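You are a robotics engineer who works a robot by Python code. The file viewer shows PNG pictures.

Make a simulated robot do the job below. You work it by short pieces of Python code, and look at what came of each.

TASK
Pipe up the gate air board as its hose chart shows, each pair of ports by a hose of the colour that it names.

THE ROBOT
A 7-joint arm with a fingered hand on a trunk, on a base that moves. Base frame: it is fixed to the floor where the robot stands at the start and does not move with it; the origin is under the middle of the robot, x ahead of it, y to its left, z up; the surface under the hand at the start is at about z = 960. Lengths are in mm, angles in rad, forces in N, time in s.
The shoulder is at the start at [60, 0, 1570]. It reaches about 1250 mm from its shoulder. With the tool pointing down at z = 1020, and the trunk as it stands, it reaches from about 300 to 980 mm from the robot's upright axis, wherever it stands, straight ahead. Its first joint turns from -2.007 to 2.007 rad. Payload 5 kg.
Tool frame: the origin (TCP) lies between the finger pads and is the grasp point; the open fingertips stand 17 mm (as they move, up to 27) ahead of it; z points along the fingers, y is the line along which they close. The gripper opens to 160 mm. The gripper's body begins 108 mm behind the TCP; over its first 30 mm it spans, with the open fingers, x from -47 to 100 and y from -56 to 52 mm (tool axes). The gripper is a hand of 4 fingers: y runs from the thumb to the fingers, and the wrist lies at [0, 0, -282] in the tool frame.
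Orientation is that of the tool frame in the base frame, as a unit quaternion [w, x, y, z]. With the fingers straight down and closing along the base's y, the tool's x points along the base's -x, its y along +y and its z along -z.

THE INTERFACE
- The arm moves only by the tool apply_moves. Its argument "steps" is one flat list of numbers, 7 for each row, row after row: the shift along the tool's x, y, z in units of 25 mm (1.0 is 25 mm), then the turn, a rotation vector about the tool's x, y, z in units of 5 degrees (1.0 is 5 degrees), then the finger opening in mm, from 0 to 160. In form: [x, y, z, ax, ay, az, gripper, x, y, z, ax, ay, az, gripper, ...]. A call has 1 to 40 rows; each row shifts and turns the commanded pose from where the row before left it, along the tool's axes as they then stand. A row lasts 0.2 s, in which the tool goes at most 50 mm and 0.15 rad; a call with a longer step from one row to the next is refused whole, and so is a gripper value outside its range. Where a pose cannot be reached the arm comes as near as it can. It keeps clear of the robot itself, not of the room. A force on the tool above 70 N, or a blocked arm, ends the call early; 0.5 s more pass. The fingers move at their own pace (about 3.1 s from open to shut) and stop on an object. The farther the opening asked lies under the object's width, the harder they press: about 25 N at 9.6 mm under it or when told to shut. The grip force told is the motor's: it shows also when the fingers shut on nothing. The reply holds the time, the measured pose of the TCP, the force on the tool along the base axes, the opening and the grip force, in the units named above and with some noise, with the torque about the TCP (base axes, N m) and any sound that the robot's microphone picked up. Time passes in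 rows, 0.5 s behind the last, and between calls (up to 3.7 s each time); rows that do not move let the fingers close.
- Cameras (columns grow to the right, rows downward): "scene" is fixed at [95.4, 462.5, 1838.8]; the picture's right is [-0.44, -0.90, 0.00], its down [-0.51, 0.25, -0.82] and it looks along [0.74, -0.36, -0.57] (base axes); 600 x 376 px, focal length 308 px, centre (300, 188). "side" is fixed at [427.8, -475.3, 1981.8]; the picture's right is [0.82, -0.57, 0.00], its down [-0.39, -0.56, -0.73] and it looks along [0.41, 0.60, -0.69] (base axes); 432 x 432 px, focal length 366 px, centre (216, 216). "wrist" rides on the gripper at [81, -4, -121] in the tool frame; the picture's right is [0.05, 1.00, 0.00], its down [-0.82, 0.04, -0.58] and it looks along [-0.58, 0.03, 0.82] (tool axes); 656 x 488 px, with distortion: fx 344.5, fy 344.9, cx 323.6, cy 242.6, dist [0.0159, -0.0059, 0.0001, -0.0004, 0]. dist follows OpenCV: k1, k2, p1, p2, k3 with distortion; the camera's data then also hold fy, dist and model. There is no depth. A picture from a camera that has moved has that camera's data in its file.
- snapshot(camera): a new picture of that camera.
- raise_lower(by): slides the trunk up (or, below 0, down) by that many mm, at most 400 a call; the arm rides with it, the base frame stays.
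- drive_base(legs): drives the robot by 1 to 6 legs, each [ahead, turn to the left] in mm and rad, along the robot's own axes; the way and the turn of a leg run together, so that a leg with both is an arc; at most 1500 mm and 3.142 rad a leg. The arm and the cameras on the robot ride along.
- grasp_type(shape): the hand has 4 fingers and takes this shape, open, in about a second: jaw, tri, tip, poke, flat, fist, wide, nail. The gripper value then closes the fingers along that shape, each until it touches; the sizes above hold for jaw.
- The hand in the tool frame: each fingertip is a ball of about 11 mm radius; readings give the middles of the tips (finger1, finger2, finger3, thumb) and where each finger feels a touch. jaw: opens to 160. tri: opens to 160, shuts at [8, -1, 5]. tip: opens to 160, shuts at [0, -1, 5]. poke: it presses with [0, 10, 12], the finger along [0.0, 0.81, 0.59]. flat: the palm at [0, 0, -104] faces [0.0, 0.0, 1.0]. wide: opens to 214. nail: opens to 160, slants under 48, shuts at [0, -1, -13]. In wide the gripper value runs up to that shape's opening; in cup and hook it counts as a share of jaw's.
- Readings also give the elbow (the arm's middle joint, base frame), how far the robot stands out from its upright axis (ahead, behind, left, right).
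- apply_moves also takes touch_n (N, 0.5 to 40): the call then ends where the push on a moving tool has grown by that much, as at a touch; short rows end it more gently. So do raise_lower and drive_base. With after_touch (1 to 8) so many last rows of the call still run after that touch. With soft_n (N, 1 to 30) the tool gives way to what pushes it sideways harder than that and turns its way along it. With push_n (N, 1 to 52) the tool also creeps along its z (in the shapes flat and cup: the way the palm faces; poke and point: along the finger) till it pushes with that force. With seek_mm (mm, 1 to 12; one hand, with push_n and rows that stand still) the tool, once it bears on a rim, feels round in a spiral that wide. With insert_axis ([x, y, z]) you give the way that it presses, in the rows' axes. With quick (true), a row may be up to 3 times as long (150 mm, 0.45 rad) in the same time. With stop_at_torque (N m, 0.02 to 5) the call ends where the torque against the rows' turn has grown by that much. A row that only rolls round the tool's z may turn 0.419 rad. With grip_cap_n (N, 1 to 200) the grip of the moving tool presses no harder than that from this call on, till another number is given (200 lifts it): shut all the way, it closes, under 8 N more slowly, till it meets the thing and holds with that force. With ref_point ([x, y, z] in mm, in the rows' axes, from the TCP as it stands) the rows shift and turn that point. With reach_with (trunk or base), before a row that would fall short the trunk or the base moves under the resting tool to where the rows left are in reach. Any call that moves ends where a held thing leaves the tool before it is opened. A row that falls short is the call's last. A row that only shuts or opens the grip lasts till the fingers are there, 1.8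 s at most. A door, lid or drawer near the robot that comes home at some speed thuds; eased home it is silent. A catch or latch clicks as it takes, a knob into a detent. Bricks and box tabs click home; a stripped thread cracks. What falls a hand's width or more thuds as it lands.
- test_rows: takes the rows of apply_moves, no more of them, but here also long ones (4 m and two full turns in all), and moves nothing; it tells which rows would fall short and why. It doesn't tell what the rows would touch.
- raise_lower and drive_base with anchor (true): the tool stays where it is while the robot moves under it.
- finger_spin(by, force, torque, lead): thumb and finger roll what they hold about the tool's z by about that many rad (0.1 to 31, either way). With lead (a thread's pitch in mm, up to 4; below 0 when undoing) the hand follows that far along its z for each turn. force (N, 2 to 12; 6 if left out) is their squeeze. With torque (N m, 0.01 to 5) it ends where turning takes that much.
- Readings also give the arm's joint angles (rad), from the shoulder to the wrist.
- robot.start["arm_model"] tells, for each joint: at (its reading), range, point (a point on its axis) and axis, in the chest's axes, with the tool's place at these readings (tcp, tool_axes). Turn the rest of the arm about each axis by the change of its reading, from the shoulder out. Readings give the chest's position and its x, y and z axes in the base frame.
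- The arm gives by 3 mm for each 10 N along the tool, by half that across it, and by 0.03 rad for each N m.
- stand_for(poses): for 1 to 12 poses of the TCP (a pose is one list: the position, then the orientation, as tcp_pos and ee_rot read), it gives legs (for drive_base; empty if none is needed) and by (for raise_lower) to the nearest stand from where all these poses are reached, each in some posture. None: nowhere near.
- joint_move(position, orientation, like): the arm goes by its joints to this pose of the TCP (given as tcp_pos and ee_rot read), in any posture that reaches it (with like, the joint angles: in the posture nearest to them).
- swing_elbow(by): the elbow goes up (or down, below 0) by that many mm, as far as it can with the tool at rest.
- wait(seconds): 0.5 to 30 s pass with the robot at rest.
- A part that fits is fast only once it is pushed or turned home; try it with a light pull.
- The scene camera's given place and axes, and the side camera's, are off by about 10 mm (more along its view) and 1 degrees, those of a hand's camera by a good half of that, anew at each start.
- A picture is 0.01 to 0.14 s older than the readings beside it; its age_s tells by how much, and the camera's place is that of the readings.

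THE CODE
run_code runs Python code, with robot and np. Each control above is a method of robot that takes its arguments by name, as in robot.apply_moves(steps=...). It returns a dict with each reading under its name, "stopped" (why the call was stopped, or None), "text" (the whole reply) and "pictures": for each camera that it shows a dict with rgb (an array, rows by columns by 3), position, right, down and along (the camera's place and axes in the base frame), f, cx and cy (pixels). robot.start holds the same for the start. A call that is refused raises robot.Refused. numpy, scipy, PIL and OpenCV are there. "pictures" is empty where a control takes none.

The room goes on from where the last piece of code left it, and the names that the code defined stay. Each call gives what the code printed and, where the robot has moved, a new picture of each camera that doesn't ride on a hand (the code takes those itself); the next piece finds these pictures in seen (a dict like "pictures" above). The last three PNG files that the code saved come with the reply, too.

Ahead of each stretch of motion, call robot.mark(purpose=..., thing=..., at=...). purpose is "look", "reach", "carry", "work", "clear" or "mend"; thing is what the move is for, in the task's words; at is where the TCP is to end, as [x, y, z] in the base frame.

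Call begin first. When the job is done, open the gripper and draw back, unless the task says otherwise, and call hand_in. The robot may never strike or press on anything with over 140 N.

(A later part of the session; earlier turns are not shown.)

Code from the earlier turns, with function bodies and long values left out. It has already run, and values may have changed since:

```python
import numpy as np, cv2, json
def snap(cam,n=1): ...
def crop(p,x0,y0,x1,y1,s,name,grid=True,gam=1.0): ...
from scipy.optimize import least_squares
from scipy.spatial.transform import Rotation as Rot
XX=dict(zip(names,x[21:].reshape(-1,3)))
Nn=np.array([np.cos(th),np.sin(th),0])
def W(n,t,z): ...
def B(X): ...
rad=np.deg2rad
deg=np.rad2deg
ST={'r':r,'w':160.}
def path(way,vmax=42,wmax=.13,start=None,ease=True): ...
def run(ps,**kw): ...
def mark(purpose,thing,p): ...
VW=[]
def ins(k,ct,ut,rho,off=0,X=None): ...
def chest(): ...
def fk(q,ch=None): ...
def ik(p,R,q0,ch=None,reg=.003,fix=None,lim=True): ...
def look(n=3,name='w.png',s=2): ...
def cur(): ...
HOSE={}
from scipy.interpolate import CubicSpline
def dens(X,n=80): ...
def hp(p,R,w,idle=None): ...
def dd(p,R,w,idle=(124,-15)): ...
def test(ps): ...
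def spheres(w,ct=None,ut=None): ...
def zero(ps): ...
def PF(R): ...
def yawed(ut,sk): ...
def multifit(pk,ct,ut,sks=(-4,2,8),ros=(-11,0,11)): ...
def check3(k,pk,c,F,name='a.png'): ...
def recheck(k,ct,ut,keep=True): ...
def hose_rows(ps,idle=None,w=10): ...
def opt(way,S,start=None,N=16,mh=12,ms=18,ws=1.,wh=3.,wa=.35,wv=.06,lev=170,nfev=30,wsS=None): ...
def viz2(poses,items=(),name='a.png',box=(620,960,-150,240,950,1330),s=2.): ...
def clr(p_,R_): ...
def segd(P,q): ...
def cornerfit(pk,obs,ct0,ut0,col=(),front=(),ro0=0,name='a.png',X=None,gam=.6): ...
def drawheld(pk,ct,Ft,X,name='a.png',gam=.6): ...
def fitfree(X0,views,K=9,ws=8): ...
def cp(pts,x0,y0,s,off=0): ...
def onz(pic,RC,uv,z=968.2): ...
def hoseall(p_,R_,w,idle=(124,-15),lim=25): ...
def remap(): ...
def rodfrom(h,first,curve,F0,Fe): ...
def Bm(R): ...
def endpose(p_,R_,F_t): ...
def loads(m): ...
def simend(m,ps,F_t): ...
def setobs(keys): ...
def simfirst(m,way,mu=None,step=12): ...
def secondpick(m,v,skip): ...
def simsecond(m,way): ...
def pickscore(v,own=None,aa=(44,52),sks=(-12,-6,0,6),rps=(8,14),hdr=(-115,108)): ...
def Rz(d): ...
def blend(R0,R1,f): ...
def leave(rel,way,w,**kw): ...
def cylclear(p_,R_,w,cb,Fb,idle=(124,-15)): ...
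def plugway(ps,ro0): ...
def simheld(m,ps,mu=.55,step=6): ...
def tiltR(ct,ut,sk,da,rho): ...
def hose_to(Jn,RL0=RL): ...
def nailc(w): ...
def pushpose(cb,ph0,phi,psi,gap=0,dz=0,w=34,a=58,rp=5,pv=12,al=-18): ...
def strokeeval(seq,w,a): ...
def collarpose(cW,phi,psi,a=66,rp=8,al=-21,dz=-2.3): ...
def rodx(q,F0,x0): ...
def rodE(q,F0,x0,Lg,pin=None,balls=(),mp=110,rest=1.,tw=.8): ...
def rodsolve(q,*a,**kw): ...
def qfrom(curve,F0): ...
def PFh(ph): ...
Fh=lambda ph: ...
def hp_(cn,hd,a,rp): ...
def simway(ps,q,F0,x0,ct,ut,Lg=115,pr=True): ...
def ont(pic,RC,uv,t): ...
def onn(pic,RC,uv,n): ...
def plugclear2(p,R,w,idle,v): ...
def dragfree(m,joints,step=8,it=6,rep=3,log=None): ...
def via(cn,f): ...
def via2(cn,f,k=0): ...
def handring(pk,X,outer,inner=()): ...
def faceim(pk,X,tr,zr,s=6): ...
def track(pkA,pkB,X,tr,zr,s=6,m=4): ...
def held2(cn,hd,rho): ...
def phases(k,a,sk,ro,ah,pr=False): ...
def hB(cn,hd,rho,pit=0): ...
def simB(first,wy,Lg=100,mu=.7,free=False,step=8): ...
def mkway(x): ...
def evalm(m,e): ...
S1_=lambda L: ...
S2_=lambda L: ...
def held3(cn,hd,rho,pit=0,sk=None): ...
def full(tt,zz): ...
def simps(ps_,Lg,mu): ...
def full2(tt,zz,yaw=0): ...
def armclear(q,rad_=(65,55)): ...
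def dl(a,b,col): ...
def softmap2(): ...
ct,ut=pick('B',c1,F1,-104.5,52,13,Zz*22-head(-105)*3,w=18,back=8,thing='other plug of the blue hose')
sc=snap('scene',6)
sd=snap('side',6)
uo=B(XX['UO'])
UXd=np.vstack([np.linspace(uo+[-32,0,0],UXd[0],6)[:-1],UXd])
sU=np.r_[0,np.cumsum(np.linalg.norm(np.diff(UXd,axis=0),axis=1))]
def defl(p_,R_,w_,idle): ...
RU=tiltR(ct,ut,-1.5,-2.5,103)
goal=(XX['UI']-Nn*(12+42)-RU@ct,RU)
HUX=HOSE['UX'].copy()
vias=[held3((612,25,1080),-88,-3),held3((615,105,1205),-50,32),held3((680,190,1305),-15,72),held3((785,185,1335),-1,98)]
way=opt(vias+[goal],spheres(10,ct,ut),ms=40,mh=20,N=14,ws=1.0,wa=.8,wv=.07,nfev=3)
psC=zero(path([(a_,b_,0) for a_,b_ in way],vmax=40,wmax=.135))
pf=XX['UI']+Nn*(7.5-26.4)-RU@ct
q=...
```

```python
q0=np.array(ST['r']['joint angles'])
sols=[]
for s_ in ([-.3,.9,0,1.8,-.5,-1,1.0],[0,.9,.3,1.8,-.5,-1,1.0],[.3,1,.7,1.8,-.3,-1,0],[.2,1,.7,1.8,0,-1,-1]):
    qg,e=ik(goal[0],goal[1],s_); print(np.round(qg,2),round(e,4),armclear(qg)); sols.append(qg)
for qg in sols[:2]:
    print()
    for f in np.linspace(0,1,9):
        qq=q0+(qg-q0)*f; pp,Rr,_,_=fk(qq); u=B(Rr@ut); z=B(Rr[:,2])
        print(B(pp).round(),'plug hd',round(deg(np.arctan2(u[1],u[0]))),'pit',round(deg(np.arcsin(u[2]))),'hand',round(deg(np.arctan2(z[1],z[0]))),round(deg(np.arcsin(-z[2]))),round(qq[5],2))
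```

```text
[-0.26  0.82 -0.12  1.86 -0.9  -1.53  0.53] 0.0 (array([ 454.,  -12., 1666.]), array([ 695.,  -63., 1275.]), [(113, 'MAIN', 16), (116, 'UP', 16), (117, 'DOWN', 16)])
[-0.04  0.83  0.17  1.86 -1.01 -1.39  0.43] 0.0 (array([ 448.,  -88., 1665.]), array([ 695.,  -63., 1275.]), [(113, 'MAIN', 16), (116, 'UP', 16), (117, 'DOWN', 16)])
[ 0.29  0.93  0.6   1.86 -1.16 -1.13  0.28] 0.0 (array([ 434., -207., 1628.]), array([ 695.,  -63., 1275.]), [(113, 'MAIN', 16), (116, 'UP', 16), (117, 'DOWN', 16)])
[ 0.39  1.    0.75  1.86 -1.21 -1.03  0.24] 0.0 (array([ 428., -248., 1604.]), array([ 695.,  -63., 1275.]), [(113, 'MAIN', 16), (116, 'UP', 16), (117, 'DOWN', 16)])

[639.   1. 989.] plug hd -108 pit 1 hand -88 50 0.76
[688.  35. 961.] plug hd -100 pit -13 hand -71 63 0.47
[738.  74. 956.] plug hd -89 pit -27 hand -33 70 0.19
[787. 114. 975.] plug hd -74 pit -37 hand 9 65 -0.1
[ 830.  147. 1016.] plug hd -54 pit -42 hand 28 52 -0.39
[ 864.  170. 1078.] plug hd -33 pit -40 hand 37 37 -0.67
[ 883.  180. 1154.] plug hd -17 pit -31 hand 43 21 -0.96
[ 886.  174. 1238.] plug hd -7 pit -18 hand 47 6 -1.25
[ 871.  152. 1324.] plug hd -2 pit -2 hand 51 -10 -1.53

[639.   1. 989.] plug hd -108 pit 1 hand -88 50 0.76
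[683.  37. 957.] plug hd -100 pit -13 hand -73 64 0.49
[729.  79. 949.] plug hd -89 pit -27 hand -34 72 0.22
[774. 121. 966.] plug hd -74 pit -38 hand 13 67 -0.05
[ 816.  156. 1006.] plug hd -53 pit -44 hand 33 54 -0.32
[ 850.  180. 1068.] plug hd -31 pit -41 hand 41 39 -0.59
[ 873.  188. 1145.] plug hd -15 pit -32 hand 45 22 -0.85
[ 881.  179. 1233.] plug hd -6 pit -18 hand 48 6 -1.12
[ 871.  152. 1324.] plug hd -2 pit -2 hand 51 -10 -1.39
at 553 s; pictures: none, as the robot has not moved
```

```python
qg=sols[1]
tr=np.array([B(cur()[0]),(620,14,1030),(606,40,1095),(610,80,1165),(640,130,1235),(695,170,1292),(770,178,1322),(830,165,1326),B(goal[0])])
fs=np.array([0,.08,.2,.36,.54,.72,.88,.965,1.])
sp=CubicSpline(np.arange(len(tr)),tr); fsp=CubicSpline(np.arange(len(tr)),fs)
wayJ=[]; qq=q0.copy()
for s_ in np.linspace(0,len(tr)-1,33)[1:]:
    f=float(np.clip(fsp(s_),0,1)); ql=q0+(qg-q0)*f; tgt=W(*sp(s_))
    def rs(x):
        q_=ql.copy(); q_[[0,1,3]]=x; return fk(q_)[0]-tgt
    x=least_squares(rs,qq[[0,1,3]]).x; qq=ql.copy(); qq[[0,1,3]]=x; pp,Rr,_,_=fk(qq); wayJ.append((pp,Rr,qq.copy()))
wayJ[-1]=(goal[0],goal[1],qg)
# blend out the small model offset at the start
pS,RS_=cur(); dR=RS_@fk(q0)[1].T
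wayJ=[(a_,Rot.from_rotvec(Rot.from_matrix(dR).as_rotvec()*(1-i/31)).as_matrix()@b_,c_) for i,(a_,b_,c_) in enumerate(wayJ)]
psC=zero(path([(a_,b_,0) for a_,b_,_ in wayJ[1::2]],vmax=40,wmax=.135))
hose_rows(psC,None,10); test(psC+[((goal[0]+pf)/2,RU,0),(pf,RU,0)])
q=q0.copy()
for i,(p_,R_,w_) in enumerate(psC):
    q,e=ik(p_,R_,q); u=B(R_@ut)
    print(np.round(q,2),round(e,4),'plug',round(deg(np.arctan2(u[1],u[0]))),round(deg(np.arcsin(u[2]))),armclear(q)[:2])
```

```text
[ 632.    5. 1000.] hd -87 pit 53 {} (28, 'f1', 'tray')
[ 622.   12. 1023.] hd -82 pit 59 {} (53, 'f1', 'tray')
[ 614.   22. 1052.] hd -73 pit 65 {} (85, 'th', 'rimF')
[ 608.   33. 1080.] hd -57 pit 69 {} (99, 'f2', 'tray')
[ 606.   46. 1106.] hd -36 pit 71 {} (99, 'f2', 'tray')
[ 605.   59. 1130.] hd -14 pit 70 {} (99, 'f2', 'tray')
[ 608.   73. 1153.] hd 3 pit 67 {} (99, 'f2', 'tray')
[ 614.   88. 1176.] hd 15 pit 62 {} (99, 'f2', 'tray')
[ 621.  103. 1199.] hd 23 pit 56 {} (99, 'f2', 'tray')
[ 632.  119. 1221.] hd 29 pit 50 {} (99, 'f2', 'tray')
[ 645.  135. 1242.] hd 34 pit 44 {} (99, 'f2', 'tray')
[ 661.  150. 1262.] hd 38 pit 37 {} (99, 'f2', 'tray')
[ 681.  162. 1280.] hd 41 pit 31 {} (99, 'f2', 'tray')
[ 703.  172. 1296.] hd 44 pit 24 {} (99, 'f2', 'tray')
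[ 729.  177. 1309.] hd 46 pit 17 {} (99, 'f2', 'tray')
[ 758.  178. 1318.] hd 48 pit 10 {} (96, 'f3', 'frame')
[ 790.  175. 1325.] hd 49 pit 3 {} (86, 'f3', 'UP')
[ 826.  166. 1326.] hd 50 pit -4 {} (63, 'f3', 'UP')
[ 856.  156. 1324.] hd 51 pit -8 {'UX': (1, 'th')} (43, 'f3', 'UP')
[ 871.  152. 1324.] hd 51 pit -10 {'UX': (-13, 'th')} (35, 'f3', 'UP')
22 rows [(-13, 'th', 'UX', 19), (13, 'nails', 'UP', 21), (20, 'f2', 'plugUO', 21), (28, 'f1', 'tray', 0), (28, 'th', 'SD', 21), (34, 'f1', 'SP', 0)] 
  every row is in reach
fingertips at the last pose, as now bent (base frame): [[821.0, 358.0, 1425.0], [840.0, 349.0, 1338.0], [874.0, 328.0, 1427.0], [839.0, 353.0, 1307.0]]
[-0.67  0.87 -0.14  1.96 -0.85  0.71  1.41] 0.0 plug -107 -2 (array([ 433.,  153., 1647.]), array([ 622.,  174., 1225.]))
[-0.64  0.78 -0.11  2.04 -0.86  0.62  1.37] 0.0 plug -104 -7 (array([ 411.,  129., 1685.]), array([ 602.,  157., 1264.]))
[-0.6   0.67 -0.09  2.13 -0.88  0.51  1.32] 0.0 plug -100 -14 (array([ 381.,  103., 1724.]), array([ 578.,  137., 1307.]))
[-0.56  0.57 -0.07  2.2  -0.9   0.4   1.28] 0.0 plug -96 -21 (array([ 349.,   79., 1756.]), array([ 554.,  118., 1343.]))
[-0.52  0.48 -0.05  2.26 -0.92  0.29  1.24] 0.0 plug -91 -26 (array([ 319.,   58., 1781.]), array([ 532.,  100., 1373.]))
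[-0.47  0.41 -0.03  2.32 -0.94  0.17  1.19] 0.0 plug -85 -32 (array([ 291.,   40., 1799.]), array([ 513.,   82., 1396.]))
[-0.45  0.35 -0.03  2.36 -0.97  0.05  1.17] 0.0 plug -78 -36 (array([ 267.,   29., 1812.]), array([ 497.,   67., 1412.]))
[-0.46  0.31 -0.07  2.39 -0.98 -0.08  1.12] 0.0 plug -70 -39 (array([ 248.,   24., 1821.]), array([ 484.,   53., 1424.]))
[-0.46  0.28 -0.09  2.41 -0.97 -0.22  1.05] 0.0 plug -60 -41 (array([ 235.,   20., 1826.]), array([ 476.,   41., 1432.]))
[-0.45  0.27 -0.11  2.41 -0.96 -0.34  0.98] 0.0 plug -51 -41 (array([ 229.,   17., 1829.]), array([ 474.,   30., 1436.]))
[-0.43  0.27 -0.11  2.41 -0.97 -0.48  0.92] 0.0 plug -41 -40 (array([ 231.,   14., 1828.]), array([ 476.,   21., 1436.]))
[-0.41  0.29 -0.12  2.39 -0.97 -0.61  0.85] 0.0 plug -32 -38 (array([ 239.,   12., 1825.]), array([ 484.,   12., 1433.]))
[-0.39  0.32 -0.12  2.37 -0.97 -0.75  0.79] 0.0 plug -24 -35 (array([ 256.,   10., 1818.]), array([ 498.,    3., 1424.]))
[-0.36  0.37 -0.11  2.33 -0.97 -0.89  0.74] 0.0 plug -17 -31 (array([ 280.,    7., 1808.]), array([ 517.,   -7., 1411.]))
[-0.33  0.44 -0.11  2.27 -0.97 -1.03  0.68] 0.0 plug -12 -26 (array([ 310.,    3., 1792.]), array([ 543.,  -17., 1392.]))
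[-0.3   0.52 -0.09  2.2  -0.96 -1.17  0.63] 0.0 plug -7 -21 (array([ 344.,   -3., 1770.]), array([ 572.,  -28., 1369.]))
[-0.26  0.61 -0.08  2.11 -0.96 -1.3   0.58] 0.0 plug -4 -15 (array([ 380.,  -11., 1743.]), array([ 607.,  -39., 1340.]))
[-0.23  0.71 -0.06  2.   -0.94 -1.41  0.54] 0.0 plug -2 -9 (array([ 417.,  -21., 1709.]), array([ 646.,  -50., 1309.]))
[-0.21  0.78 -0.05  1.91 -0.93 -1.47  0.51] 0.0 plug -2 -4 (array([ 442.,  -29., 1681.]), array([ 679.,  -59., 1285.]))
[-0.2   0.82 -0.04  1.86 -0.93 -1.5   0.5 ] 0.0 plug -2 -2 (array([ 453.,  -32., 1668.]), array([ 695.,  -63., 1275.]))
at 553 s; pictures: scene, side
```

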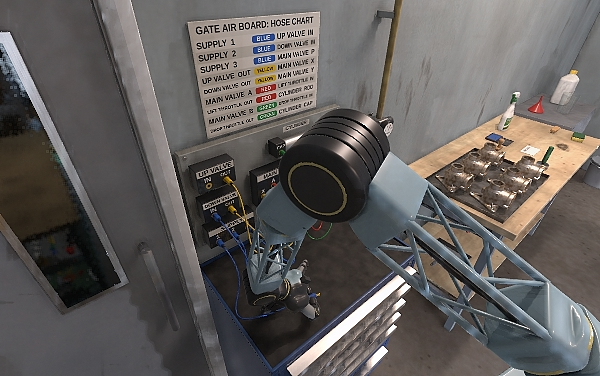

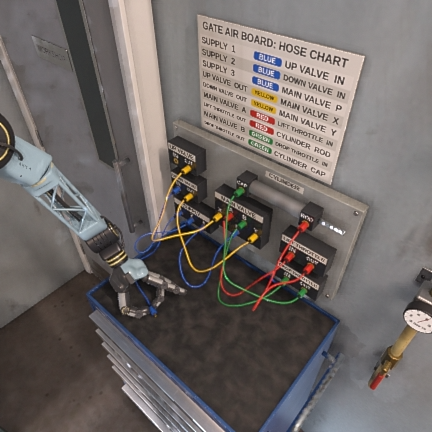

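```python
Q0_=np.array([q0]+[c_ for _,_,c_ in wayJ[1::2]]); Pt=np.array([cur()[0]]+[a_ for a_,_,_ in wayJ[1::2]]); ch=chest()
def rs(x):
    Q_=Q0_.copy(); Q_[1:-1]=x.reshape(-1,7); o=[]
    for qq,pt_ in zip(Q_[1:-1],Pt[1:-1]):
        pp,Rr,_,_=fk(qq,ch); u=Rr@ut; o.append(np.r_[(pp-pt_)/12,min(0,np.arcsin(u[2])+.08)*5])
    V=np.diff(Q_,axis=0); return np.r_[np.ravel(o),(V*[1.5,1,2,1,1,1,1]).ravel()*5,np.diff(V,axis=0).ravel()*14]
so=least_squares(rs,Q0_[1:-1].ravel(),max_nfev=40); Q_=Q0_.copy(); Q_[1:-1]=so.x.reshape(-1,7)
wayK=[(lambda f_:(f_[0],Rot.from_rotvec(Rot.from_matrix(dR).as_rotvec()*(1-i/15)).as_matrix()@f_[1]))(fk(qq,ch)) for i,qq in enumerate(Q_[1:])]; wayK[-1]=goal
psC=zero(path([(a_,b_,0) for a_,b_ in wayK],vmax=40,wmax=.135))
hose_rows(psC,None,10); test(psC+[((goal[0]+pf)/2,RU,0),(pf,RU,0)])
q=q0.copy()
for i,(p_,R_,w_) in enumerate(psC):
    q,e=ik(p_,R_,q); u=B(R_@ut)
    print(np.round(q,2),round(e,4),'plug',round(deg(np.arctan2(u[1],u[0]))),round(deg(np.arcsin(u[2]))),armclear(q)[:2])
```

```text
[635.   3. 994.] hd -87 pit 51 {} (19, 'f1', 'tray')
[ 630.    6. 1003.] hd -84 pit 52 {} (24, 'f1', 'tray')
[ 624.   10. 1018.] hd -80 pit 54 {} (34, 'f1', 'tray')
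[ 618.   16. 1036.] hd -76 pit 56 {} (48, 'f1', 'tray')
[ 613.   23. 1056.] hd -70 pit 57 {} (67, 'f1', 'tray')
[ 609.   33. 1078.] hd -64 pit 59 {} (89, 'f1', 'tray')
[ 606.   44. 1102.] hd -55 pit 61 {} (99, 'f2', 'tray')
[ 606.   57. 1127.] hd -45 pit 62 {} (99, 'f2', 'tray')
[ 609.   73. 1153.] hd -33 pit 62 {} (99, 'f2', 'tray')
[ 616.   91. 1180.] hd -20 pit 62 {} (99, 'f2', 'tray')
[ 627.  110. 1208.] hd -6 pit 60 {} (99, 'f2', 'tray')
[ 642.  130. 1235.] hd 7 pit 58 {} (99, 'f2', 'tray')
[ 662.  149. 1261.] hd 18 pit 54 {} (99, 'f2', 'tray')
[ 687.  165. 1284.] hd 27 pit 49 {} (99, 'f2', 'tray')
[ 716.  174. 1302.] hd 34 pit 43 {} (99, 'f2', 'tray')
[ 746.  178. 1315.] hd 40 pit 37 {} (79, 'f3', 'frame')
[ 773.  177. 1322.] hd 43 pit 31 {} (57, 'f3', 'frame')
[ 796.  174. 1325.] hd 46 pit 24 {} (46, 'f3', 'frame')
[ 816.  169. 1326.] hd 48 pit 18 {} (49, 'f3', 'frame')
[ 833.  164. 1326.] hd 50 pit 12 {'UX': (18, 'th')} (56, 'f1', 'frame')
[ 847.  160. 1325.] hd 50 pit 5 {'UX': (3, 'th')} (52, 'f3', 'UP')
[ 859.  156. 1324.] hd 51 pit -2 {'UX': (-5, 'th')} (44, 'f3', 'UP')
[ 867.  154. 1324.] hd 51 pit -7 {'UX': (-11, 'th')} (38, 'f3', 'UP')
[ 871.  152. 1324.] hd 51 pit -10 {'UX': (-13, 'th')} (35, 'f3', 'UP')
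26 rows [(-13, 'th', 'UX', 23), (13, 'nails', 'UP', 25), (19, 'f1', 'tray', 0), (20, 'f2', 'plugUO', 25), (28, 'th', 'SD', 25), (35, 'f1', 'SP', 0)] 
  every row is in reach
fingertips at the last pose, as now bent (base frame): [[822.0, 358.0, 1424.0], [840.0, 349.0, 1337.0], [874.0, 328.0, 1426.0], [839.0, 353.0, 1306.0]]
[-0.69  0.9  -0.14  1.93 -0.86  0.74  1.39] 0.0 plug -105 1 (array([ 438.,  162., 1634.]), array([ 625.,  181., 1212.]))
[-0.68  0.86 -0.13  1.98 -0.91  0.71  1.32] 0.0 plug -99 0 (array([ 430.,  154., 1650.]), array([ 613.,  178., 1226.]))
[-0.67  0.81 -0.11  2.03 -0.96  0.67  1.23] 0.0 plug -92 -1 (array([ 417.,  145., 1671.]), array([ 597.,  174., 1246.]))
[-0.66  0.75 -0.1   2.08 -1.01  0.64  1.15] 0.0 plug -85 -2 (array([ 401.,  135., 1693.]), array([ 580.,  170., 1268.]))
[-0.65  0.69 -0.08  2.14 -1.06  0.6   1.07] 0.0 plug -77 -4 (array([ 381.,  123., 1717.]), array([ 562.,  167., 1294.]))
[-0.65  0.62 -0.07  2.19 -1.11  0.56  0.98] 0.0 plug -70 -5 (array([ 358.,  111., 1741.]), array([ 544.,  162., 1320.]))
[-0.63  0.54 -0.05  2.23 -1.16  0.52  0.9 ] 0.0 plug -62 -7 (array([ 333.,   97., 1763.]), array([ 528.,  158., 1348.]))
[-0.62  0.47 -0.03  2.27 -1.2   0.46  0.82] 0.0 plug -55 -8 (array([ 305.,   82., 1784.]), array([ 512.,  152., 1376.]))
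[-0.6   0.4  -0.02  2.3  -1.24  0.39  0.74] 0.0 plug -47 -9 (array([ 278.,   67., 1802.]), array([ 500.,  144., 1403.]))
[-0.58  0.33 -0.    2.32 -1.27  0.31  0.66] 0.0 plug -40 -10 (array([ 252.,   53., 1816.]), array([ 492.,  136., 1429.]))
[-0.54  0.28  0.01  2.33 -1.29  0.21  0.58] 0.0 plug -32 -10 (array([ 229.,   40., 1827.]), array([ 489.,  125., 1453.]))
[-0.5   0.24  0.03  2.32 -1.3   0.1   0.52] 0.0 plug -26 -10 (array([ 214.,   28., 1833.]), array([ 492.,  113., 1473.]))
[-0.47  0.22  0.02  2.29 -1.33 -0.04  0.49] 0.0 plug -20 -9 (array([ 208.,   21., 1836.]), array([ 503.,   98., 1488.]))
[-0.44  0.23  0.    2.25 -1.3  -0.19  0.43] 0.0 plug -16 -8 (array([ 213.,   16., 1834.]), array([ 521.,   79., 1496.]))
[-0.39  0.27 -0.01  2.21 -1.28 -0.34  0.4 ] 0.0 plug -12 -7 (array([ 230.,   12., 1829.]), array([ 546.,   57., 1494.]))
[-0.34  0.32 -0.01  2.16 -1.25 -0.5   0.38] 0.0 plug -10 -7 (array([ 255.,    5., 1819.]), array([ 572.,   34., 1484.]))
[-0.29  0.38 -0.01  2.11 -1.21 -0.65  0.38] 0.0 plug -8 -6 (array([ 284.,   -3., 1806.]), array([ 597.,   10., 1466.]))
[-0.24  0.45  0.    2.07 -1.18 -0.79  0.38] 0.0 plug -7 -6 (array([ 314.,  -14., 1790.]), array([ 619.,  -12., 1442.]))
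[-0.19  0.52  0.02  2.03 -1.14 -0.92  0.39] 0.0 plug -6 -6 (array([ 344.,  -26., 1771.]), array([ 637.,  -31., 1413.]))
[-0.15  0.59  0.05  1.99 -1.1  -1.04  0.39] 0.0 plug -5 -5 (array([ 372.,  -40., 1749.]), array([ 654.,  -46., 1382.]))
[-0.11  0.66  0.08  1.95 -1.07 -1.16  0.41] 0.0 plug -4 -5 (array([ 398.,  -55., 1725.]), array([ 668.,  -56., 1349.]))
[-0.08  0.74  0.11  1.91 -1.04 -1.27  0.42] 0.0 plug -3 -4 (array([ 422.,  -70., 1699.]), array([ 681.,  -62., 1315.]))
[-0.05  0.8   0.14  1.88 -1.01 -1.36  0.42] 0.0 plug -2 -3 (array([ 440.,  -80., 1677.]), array([ 690.,  -63., 1288.]))
[-0.04  0.83  0.16  1.86 -1.   -1.4   0.43] 0.0 plug -2 -2 (array([ 449.,  -86., 1665.]), array([ 695.,  -63., 1275.]))
at 553 s; pictures: scene, side
```

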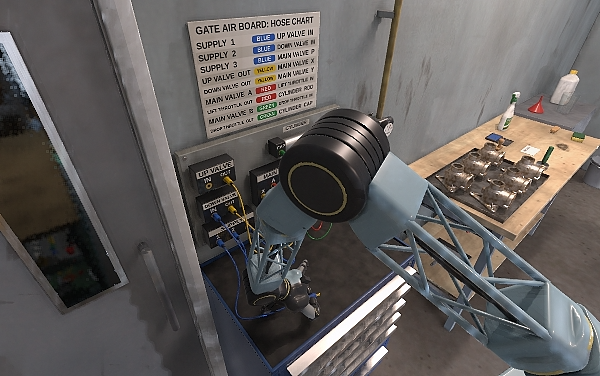

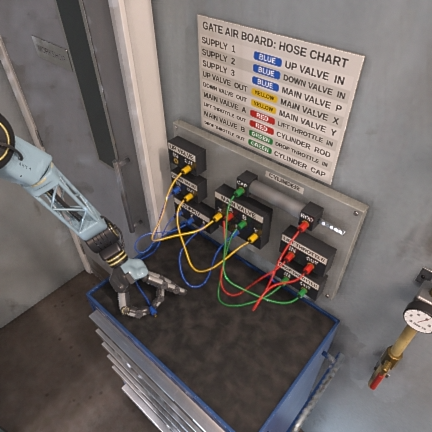

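```python
mark('carry','blue hose plug to UP VALVE IN',goal[0]); kC=17
r=run(psC[:kC],grip_cap_n=17)
pk=look(4,'w.png'); sd=snap('side',6); sc=snap('scene',6)
crop(sd,70,110,250,310,5,'a.png',gam=.7); crop(sc,150,130,330,340,5,'b.png',gam=.7);
```

```text
t 557.7 stop None ntz [ 773.1  176.8 1325. ] F [-0.7 -0.6  0.7] M [0.0, -0.01, 0.0] w 4.5 gf 17.5 q [-0.579, 0.412, -0.347, 2.112, -1.194, -0.766, 0.428]
    fingertips: [[29.7, 93.7, 5.4], [0.1, 13.2, -11.2], [-30.1, 94.6, 4.8], [-0.4, -16.9, -13.8]] | touch: [-, [3.5, 8.0, -1.6], -, [3.6, -9.2, -0.9]] | joints allow a turn about the tool's z of: [2.618, -3.491]
at 558 s; pictures: scene, side, w.png, a.png, b.png
```

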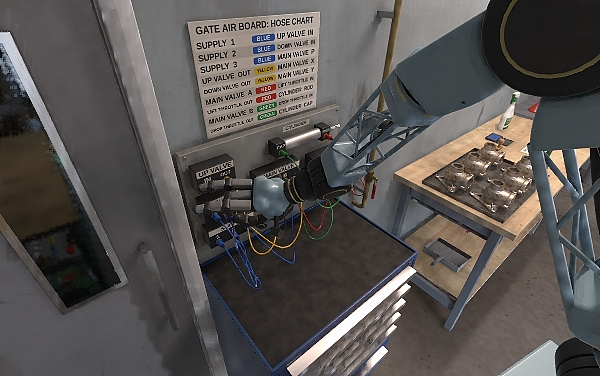

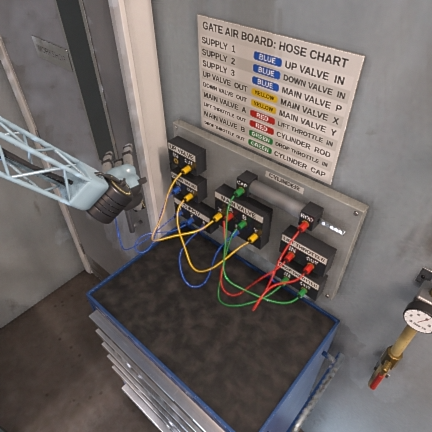

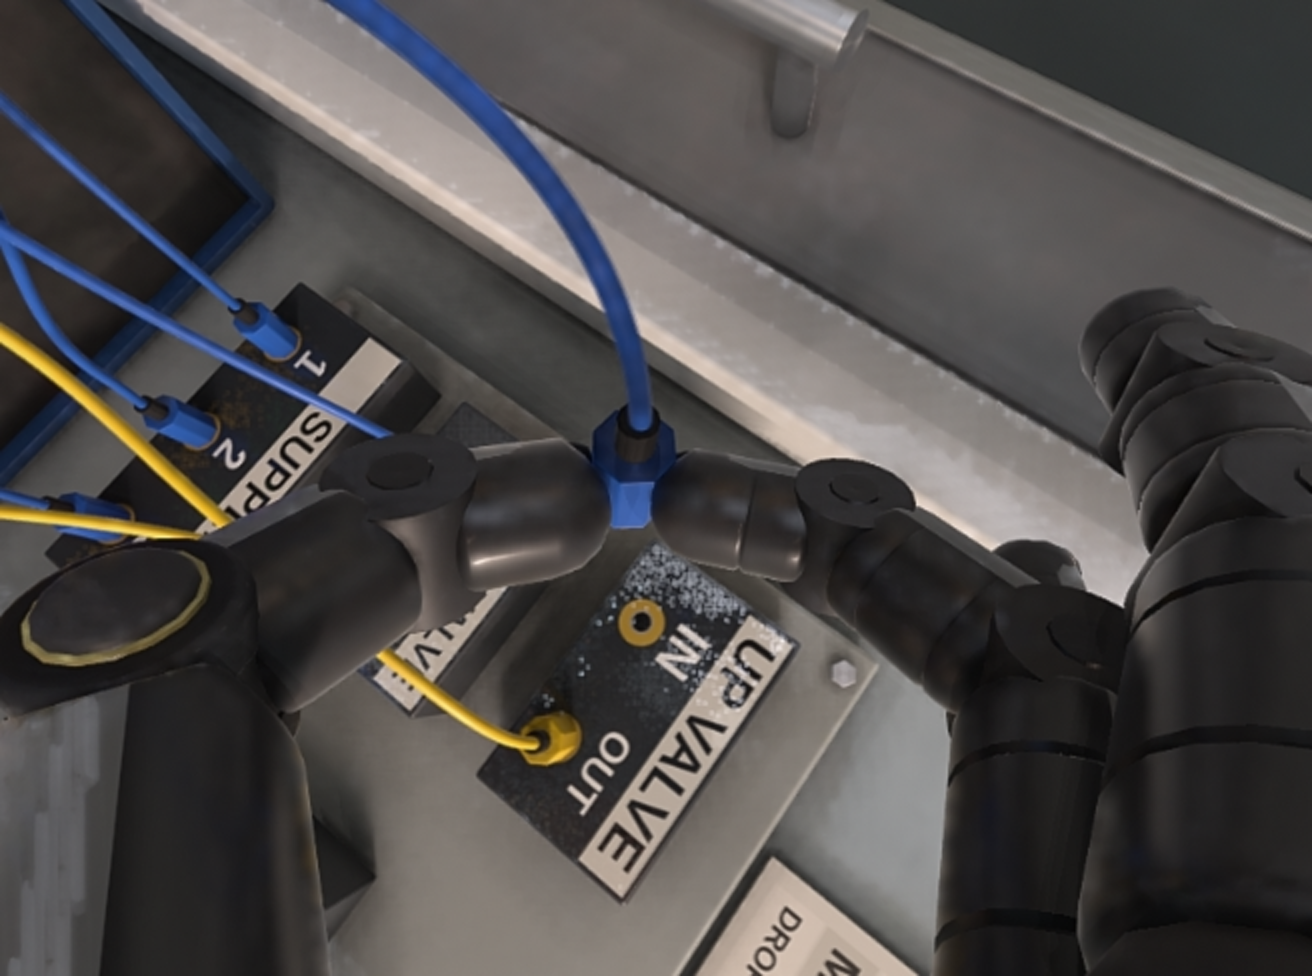

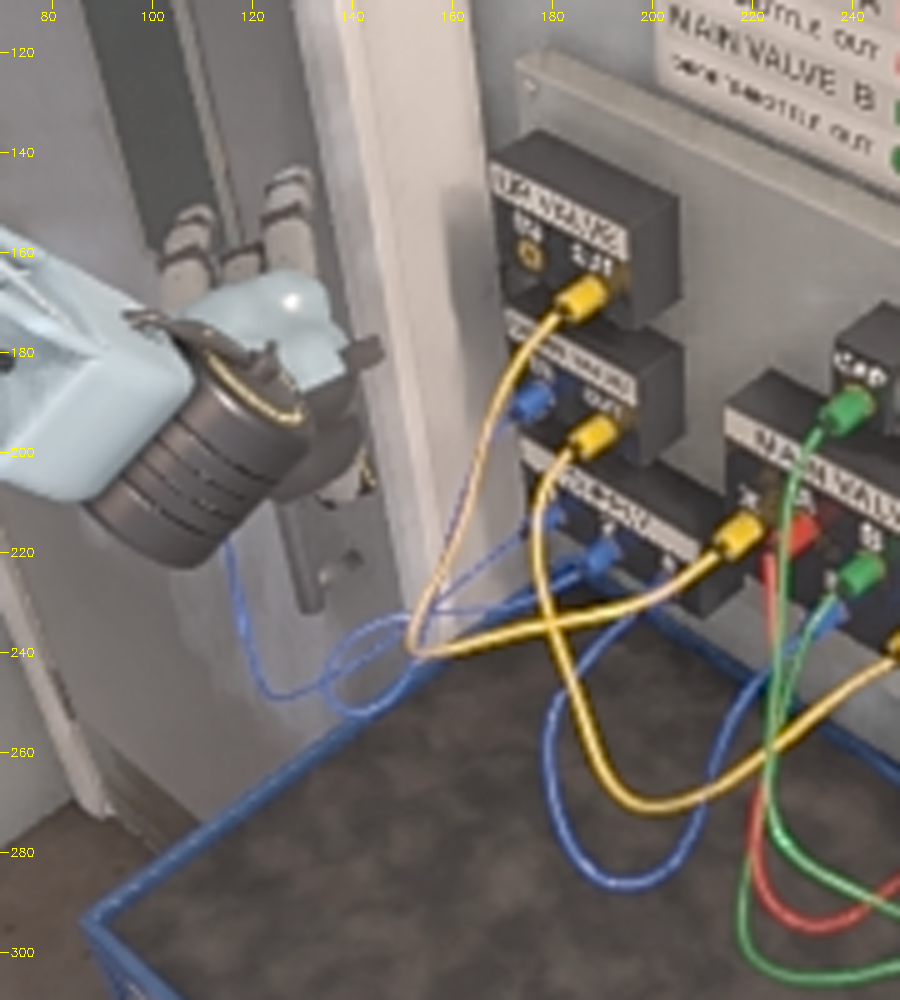

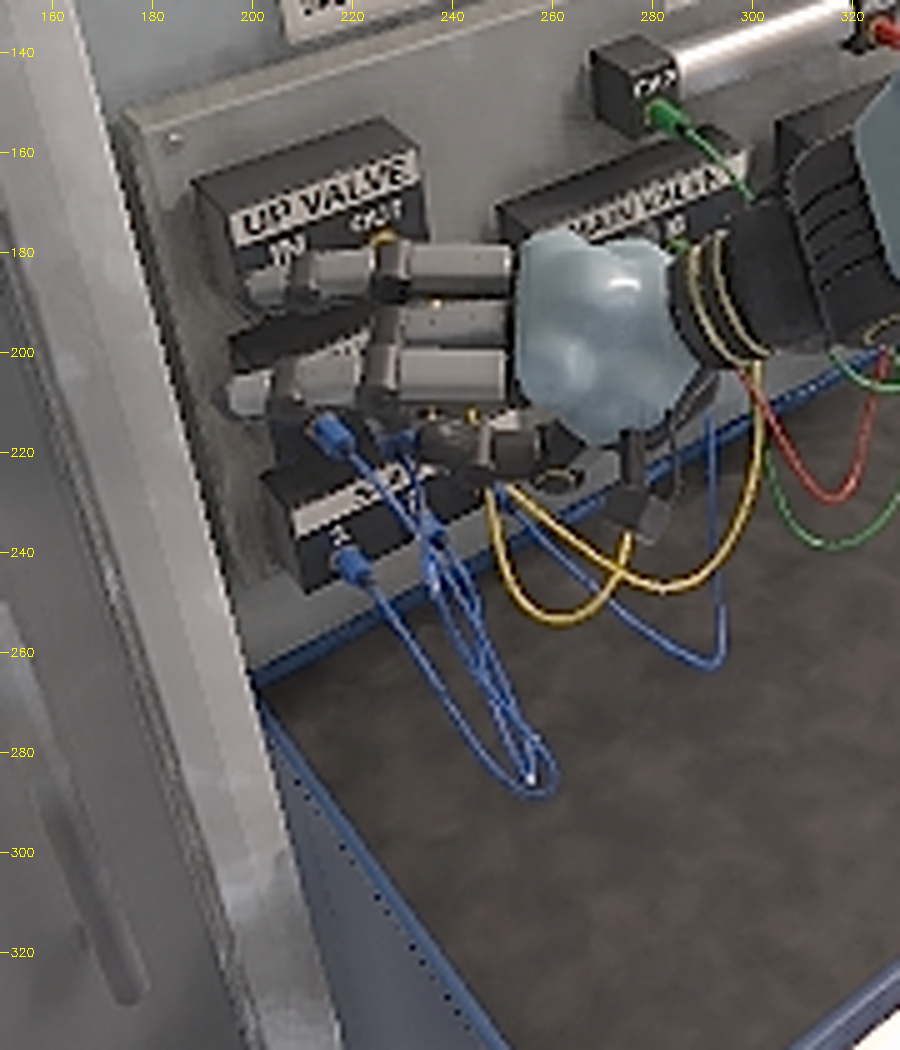

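```python
pk=look(8,None); p,R=pk['tcp']
X,ct2,ut2=check3('UI',pk,p+R@ct,R@ST['Ft'])
print(ct,ct2,B(X),B(XX['UI']))
c_,F_=multifit(pk,ct,ut)
```

```text
port UI [ 927.1  155.  1324.5] shift [0.  1.1 0.5] ['UI']
ring shift [-0.02  0.04] n 72 med 0.11
fine plug [ 773.4  177.1 1321.7] phi,pitch,roll [-13.1  -2.9  48.2] n 91 med 0.13 sd [0.3 0.1 0.1 0.2 0.2 0.4]
in hand: a 59.8 skew -3.3 ahead 7.4 below 12.9
pin tip - port (n,t,z) [-128.1   16.1   -4.2] yaw,pitch -13.1 -2.9
[-0.61669499 -0.57437516  2.34494436] [-0.10742516 -0.99938081  2.35586821] [ 927.14579643  154.93953213 1324.56280987] [ 927.12554621  153.85105894 1323.9971259 ]
(92, 0.14, 2, 0, array([-0.2, -1. ,  2.5]), np.float64(60.0), np.float64(-3.3))
(78, 0.18, -4, 0, array([ 1. , -1.1,  0.5]), np.float64(58.3), np.float64(-3.6))
(80, 0.19, 2, -11, array([ 0.7, -1.1,  1. ]), np.float64(58.7), np.float64(-3.7))
(75, 0.22, -4, -11, array([ 1.2, -1.1,  0.2]), np.float64(58.0), np.float64(-3.5))
at 558 s; pictures: a.png
```

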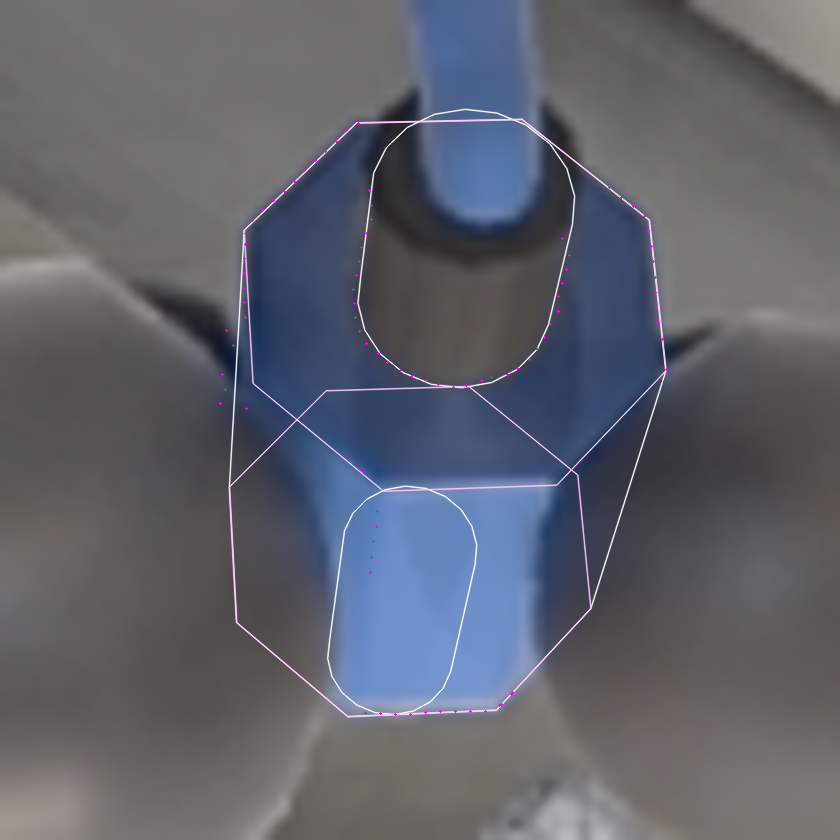

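```python
ct=ct2*.7+.3*np.array([.7,-1.1,1.]); a_=rad(59.4); ut=np.array([-np.sin(a_)*np.cos(rad(3.4)),-np.sin(rad(3.4)),np.cos(a_)*np.cos(rad(3.4))])
for da,sk in ((-4,-2),(-5,-2)):
    for ro in (95,100,103,106,110):
        R_=tiltR(ct,ut,sk,da,ro); p1=X+Nn*(7.5-26.4)-R_@ct; p2=X+Nn*(14.4-38.4)-R_@np.array([-7.4,-.2,.3])
        hh=[min([y for y in x[0] if y[1]!='nails' or y[2].startswith('plug')] or [(30,'','')]) for x in (dd(p1,R_,10,None),dd(p1-Nn*2,R_,18),dd(p2,R_,6))]
        print(da,sk,ro,defl(p1,R_,10,None),defl(p2,R_,6,(124,-15)),hh,dd(p1,R_,10,None)[1])
RU=tiltR(ct,ut,-2,-4.5,103); gp=lambda gap:X-Nn*gap-RU@(ct+ut*26.4)
wy=[(a__,b__,0) for a__,b__,_ in psC[kC:kC+4]]+[(gp(26),RU,0)]
psD=zero(path(wy,vmax=30,wmax=.13))+[(gp(19),RU,0),(gp(13),RU,0),(gp(9),RU,0),(gp(7),RU,0)]
hose_rows(psD,None,10); test(psD)
```

```text
-4 -2 95 (59, 93, 'th') (47, 93, 'th') [(20, 'th', 'DOWN'), (20, 'th', 'DOWN'), (28, 'th', 'plugDO')] [(11, 'th', 'UX'), (28, 'th', 'DY')]
-4 -2 100 (56, 95, 'th') (44, 95, 'th') [(19, 'th', 'DOWN'), (19, 'th', 'plugDO'), (28, 'f2', 'plugUO')] [(11, 'th', 'UX'), (28, 'th', 'DY')]
-4 -2 103 (54, 95, 'th') (43, 98, 'th') [(19, 'th', 'DOWN'), (20, 'th', 'DOWN'), (26, 'f2', 'plugUO')] [(10, 'body', 'UX'), (28, 'th', 'DY')]
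-4 -2 106 (55, 99, 'th') (41, 98, 'th') [(11, 'f3', 'UP'), (19, 'th', 'plugDI'), (24, 'f2', 'plugUO')] [(6, 'body', 'UX'), (24, 'th', 'SD')]
-4 -2 110 (53, 101, 'th') (40, 101, 'th') [(8, 'f3', 'UP'), (15, 'th', 'plugDI'), (21, 'f2', 'plugUO')] [(2, 'body', 'UX'), (20, 'th', 'SD')]
-5 -2 95 (58, 93, 'th') (46, 93, 'th') [(20, 'th', 'DOWN'), (20, 'th', 'plugDO'), (29, 'th', 'plugDO')] [(10, 'th', 'UX'), (28, 'th', 'DY')]
-5 -2 100 (55, 95, 'th') (43, 95, 'th') [(20, 'th', 'DOWN'), (20, 'th', 'plugDO'), (28, 'f2', 'plugUO')] [(9, 'th', 'UX'), (28, 'th', 'DY')]
-5 -2 103 (54, 96, 'th') (42, 98, 'th') [(19, 'th', 'DOWN'), (20, 'th', 'DOWN'), (26, 'f2', 'plugUO')] [(9, 'th', 'UX'), (28, 'th', 'SD')]
-5 -2 106 (54, 99, 'th') (41, 99, 'th') [(12, 'f3', 'UP'), (19, 'th', 'plugDI'), (24, 'f2', 'plugUO')] [(6, 'body', 'UX'), (24, 'th', 'SD')]
-5 -2 110 (51, 101, 'th') (38, 101, 'th') [(9, 'f3', 'UP'), (15, 'th', 'plugDI'), (21, 'f2', 'plugUO')] [(2, 'body', 'UX'), (20, 'th', 'SD')]
[ 783.  175. 1324.] hd 45 pit 28 {} (52, 'f3', 'frame')
[ 801.  172. 1326.] hd 47 pit 23 {} (47, 'f3', 'frame')
[ 820.  168. 1326.] hd 49 pit 17 {} (50, 'f3', 'frame')
[ 835.  164. 1325.] hd 50 pit 10 {'UX': (15, 'th')} (56, 'f1', 'frame')
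[ 849.  160. 1325.] hd 51 pit 4 {'UX': (1, 'th')} (52, 'f3', 'UP')
[ 860.  158. 1325.] hd 52 pit -3 {'UX': (-7, 'th')} (44, 'f3', 'UP')
[ 869.  156. 1326.] hd 54 pit -8 {'UX': (-13, 'th')} (38, 'f3', 'UP')
[ 874.  155. 1326.] hd 54 pit -11 {'UX': (-14, 'th')} (35, 'f2', 'plugUO')
[ 881.  155. 1326.] hd 54 pit -11 {'UX': (-10, 'th')} (31, 'f2', 'plugUO')
[ 887.  155. 1326.] hd 54 pit -11 {'UX': (-5, 'th')} (28, 'f2', 'plugUO')
[ 891.  155. 1326.] hd 54 pit -11 {'UX': (-3, 'th')} (26, 'f2', 'plugUO')
[ 893.  155. 1326.] hd 54 pit -11 {'UX': (-2, 'th')} (25, 'f2', 'plugUO')
12 rows [(-14, 'th', 'UX', 7), (25, 'f2', 'plugUO', 11), (25, 'f3', 'UP', 11), (31, 'th', 'SD', 11), (47, 'f3', 'frame', 1), (52, 'th', 'DY', 5)] 
  every row is in reach
fingertips at the last pose, as now bent (base frame): [[808.0, 359.0, 1422.0], [828.0, 350.0, 1337.0], [863.0, 338.0, 1417.0], [827.0, 354.0, 1307.0]]
at 558 s; pictures: scene, side
```

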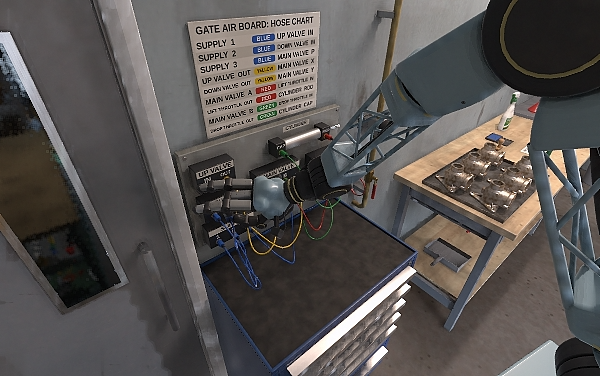

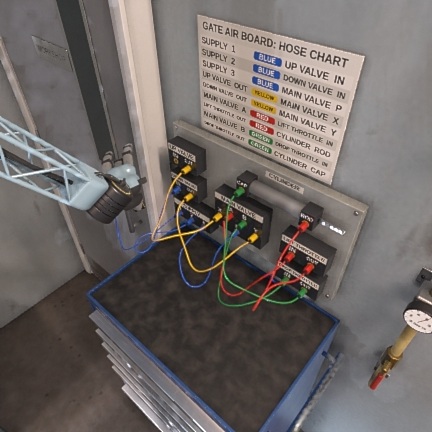

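```python
mark('carry','blue hose plug to UP VALVE IN',psD[-1][0])
r=run(psD,grip_cap_n=17)
XA=X.copy()
X2,ct2,ut2=recheck('UI',ct,ut)
pk=VW[-1]; crop(pk,0,0,656,488,2,'w.png',grid=False)
sd=snap('side',6); crop(sd,110,110,260,270,6,'b.png',gam=.7); print(B(X2),B(X))
```

```text
t 561.0 stop None ntz [ 894.7  153.3 1325.2] F [-0.1 -0.4 -0.7] M [0.01, 0.02, -0.01] w 3.6 gf 8.1 q [-0.25, 0.881, -0.126, 1.749, -0.951, -1.546, 0.569]
    fingertips: [[30.1, 96.1, 4.8], [0.1, 13.2, -11.2], [-30.0, 93.3, 4.8], [-0.4, -16.9, -13.8]] | touch: [-, [3.6, 6.8, -0.7], -, [3.9, -8.7, -0.4]] | joints allow a turn about the tool's z of: [2.618, -4.712]
no rings
ring shift [ 0.77 -0.53] n 14 med 0.09
fine plug [ 893.8  154.6 1322.9] phi,pitch,roll [-8.4 -0.8 98.2] n 123 med 0.24 sd [0.3 0.2 0.1 0.2 0.2 0.5]
in hand: a 63.2 skew -1.2 ahead 5.4 below 12.4
pin tip - port (n,t,z) [-7.2 -3.9 -1. ] yaw,pitch -8.4 -0.8
plug moved in hand by 2.8 | old plug pose: pin tip - port (n,t,z) [-6.  -1.4 -1.6] yaw,pitch -4.2 -2.2
[ 927.12554621  154.62591745 1323.46223675] [ 927.14579643  154.93953213 1324.56280987]
at 561 s; pictures: scene, side, a.png, w.png, b.png
```

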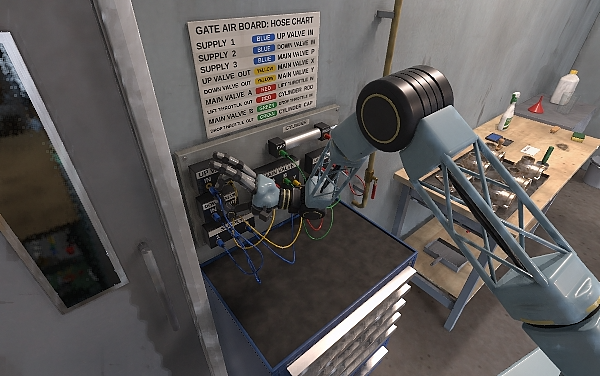

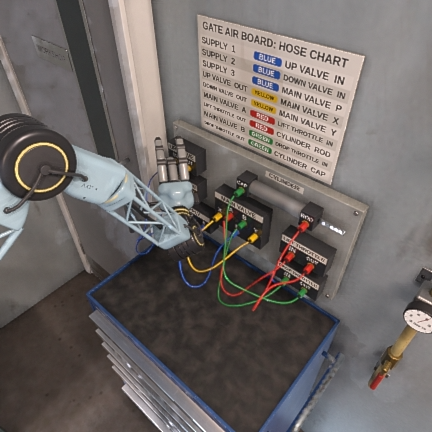

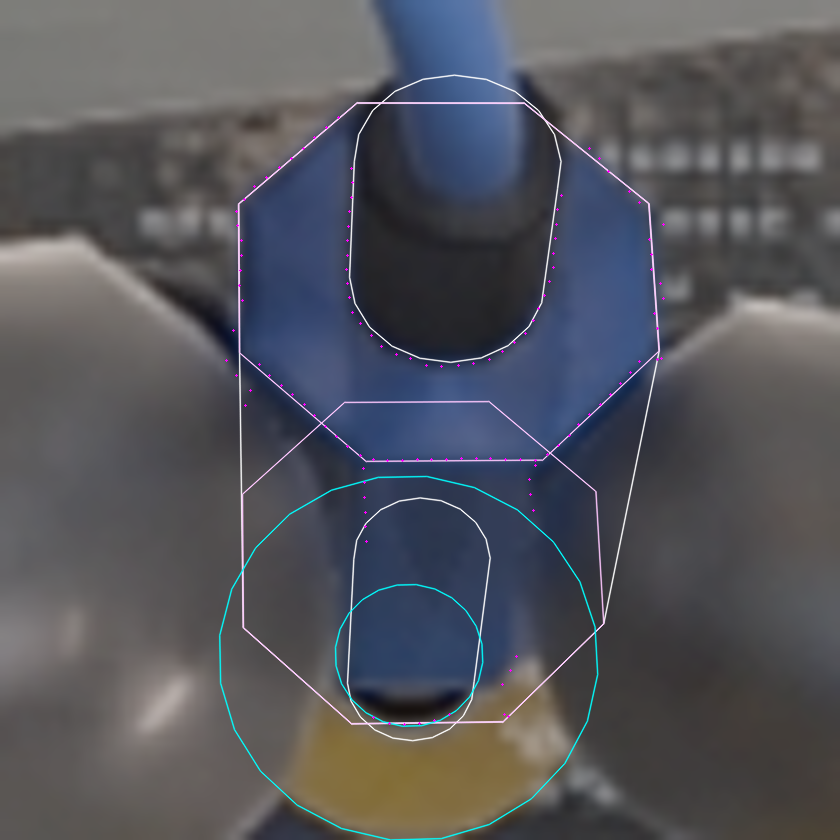

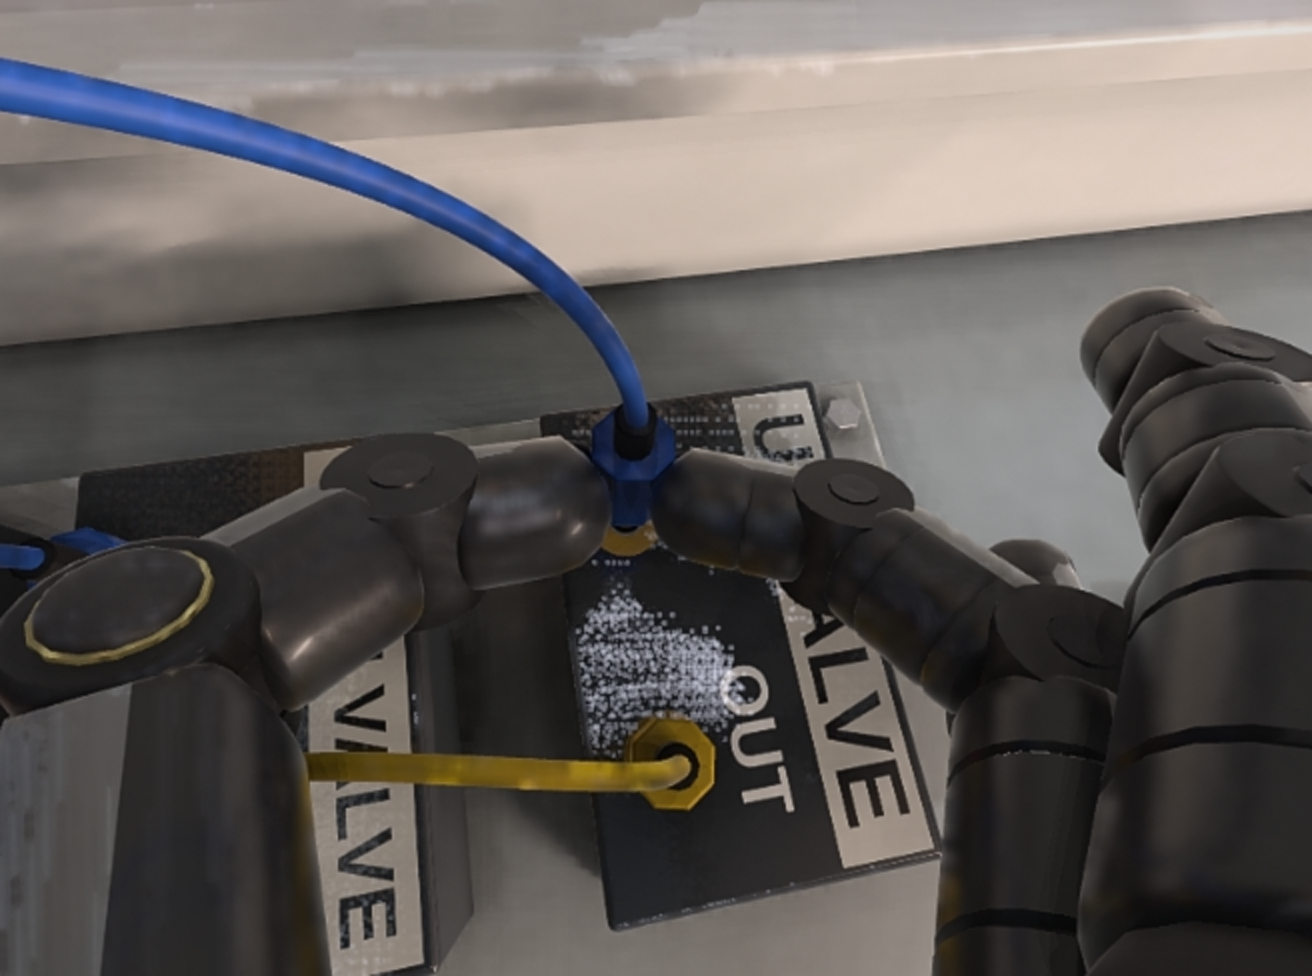

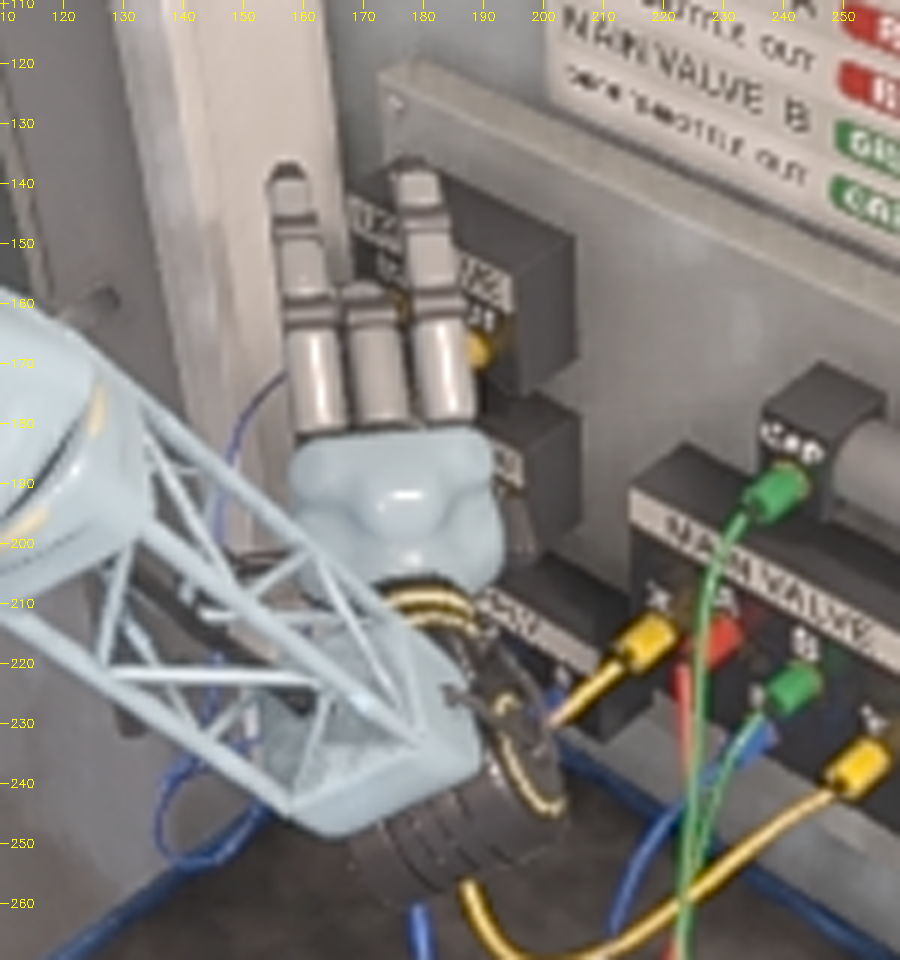

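```python
crop(pk,280,195,352,285,12,'b.png',gam=.55);
```

```text
at 561 s; pictures: b.png
```

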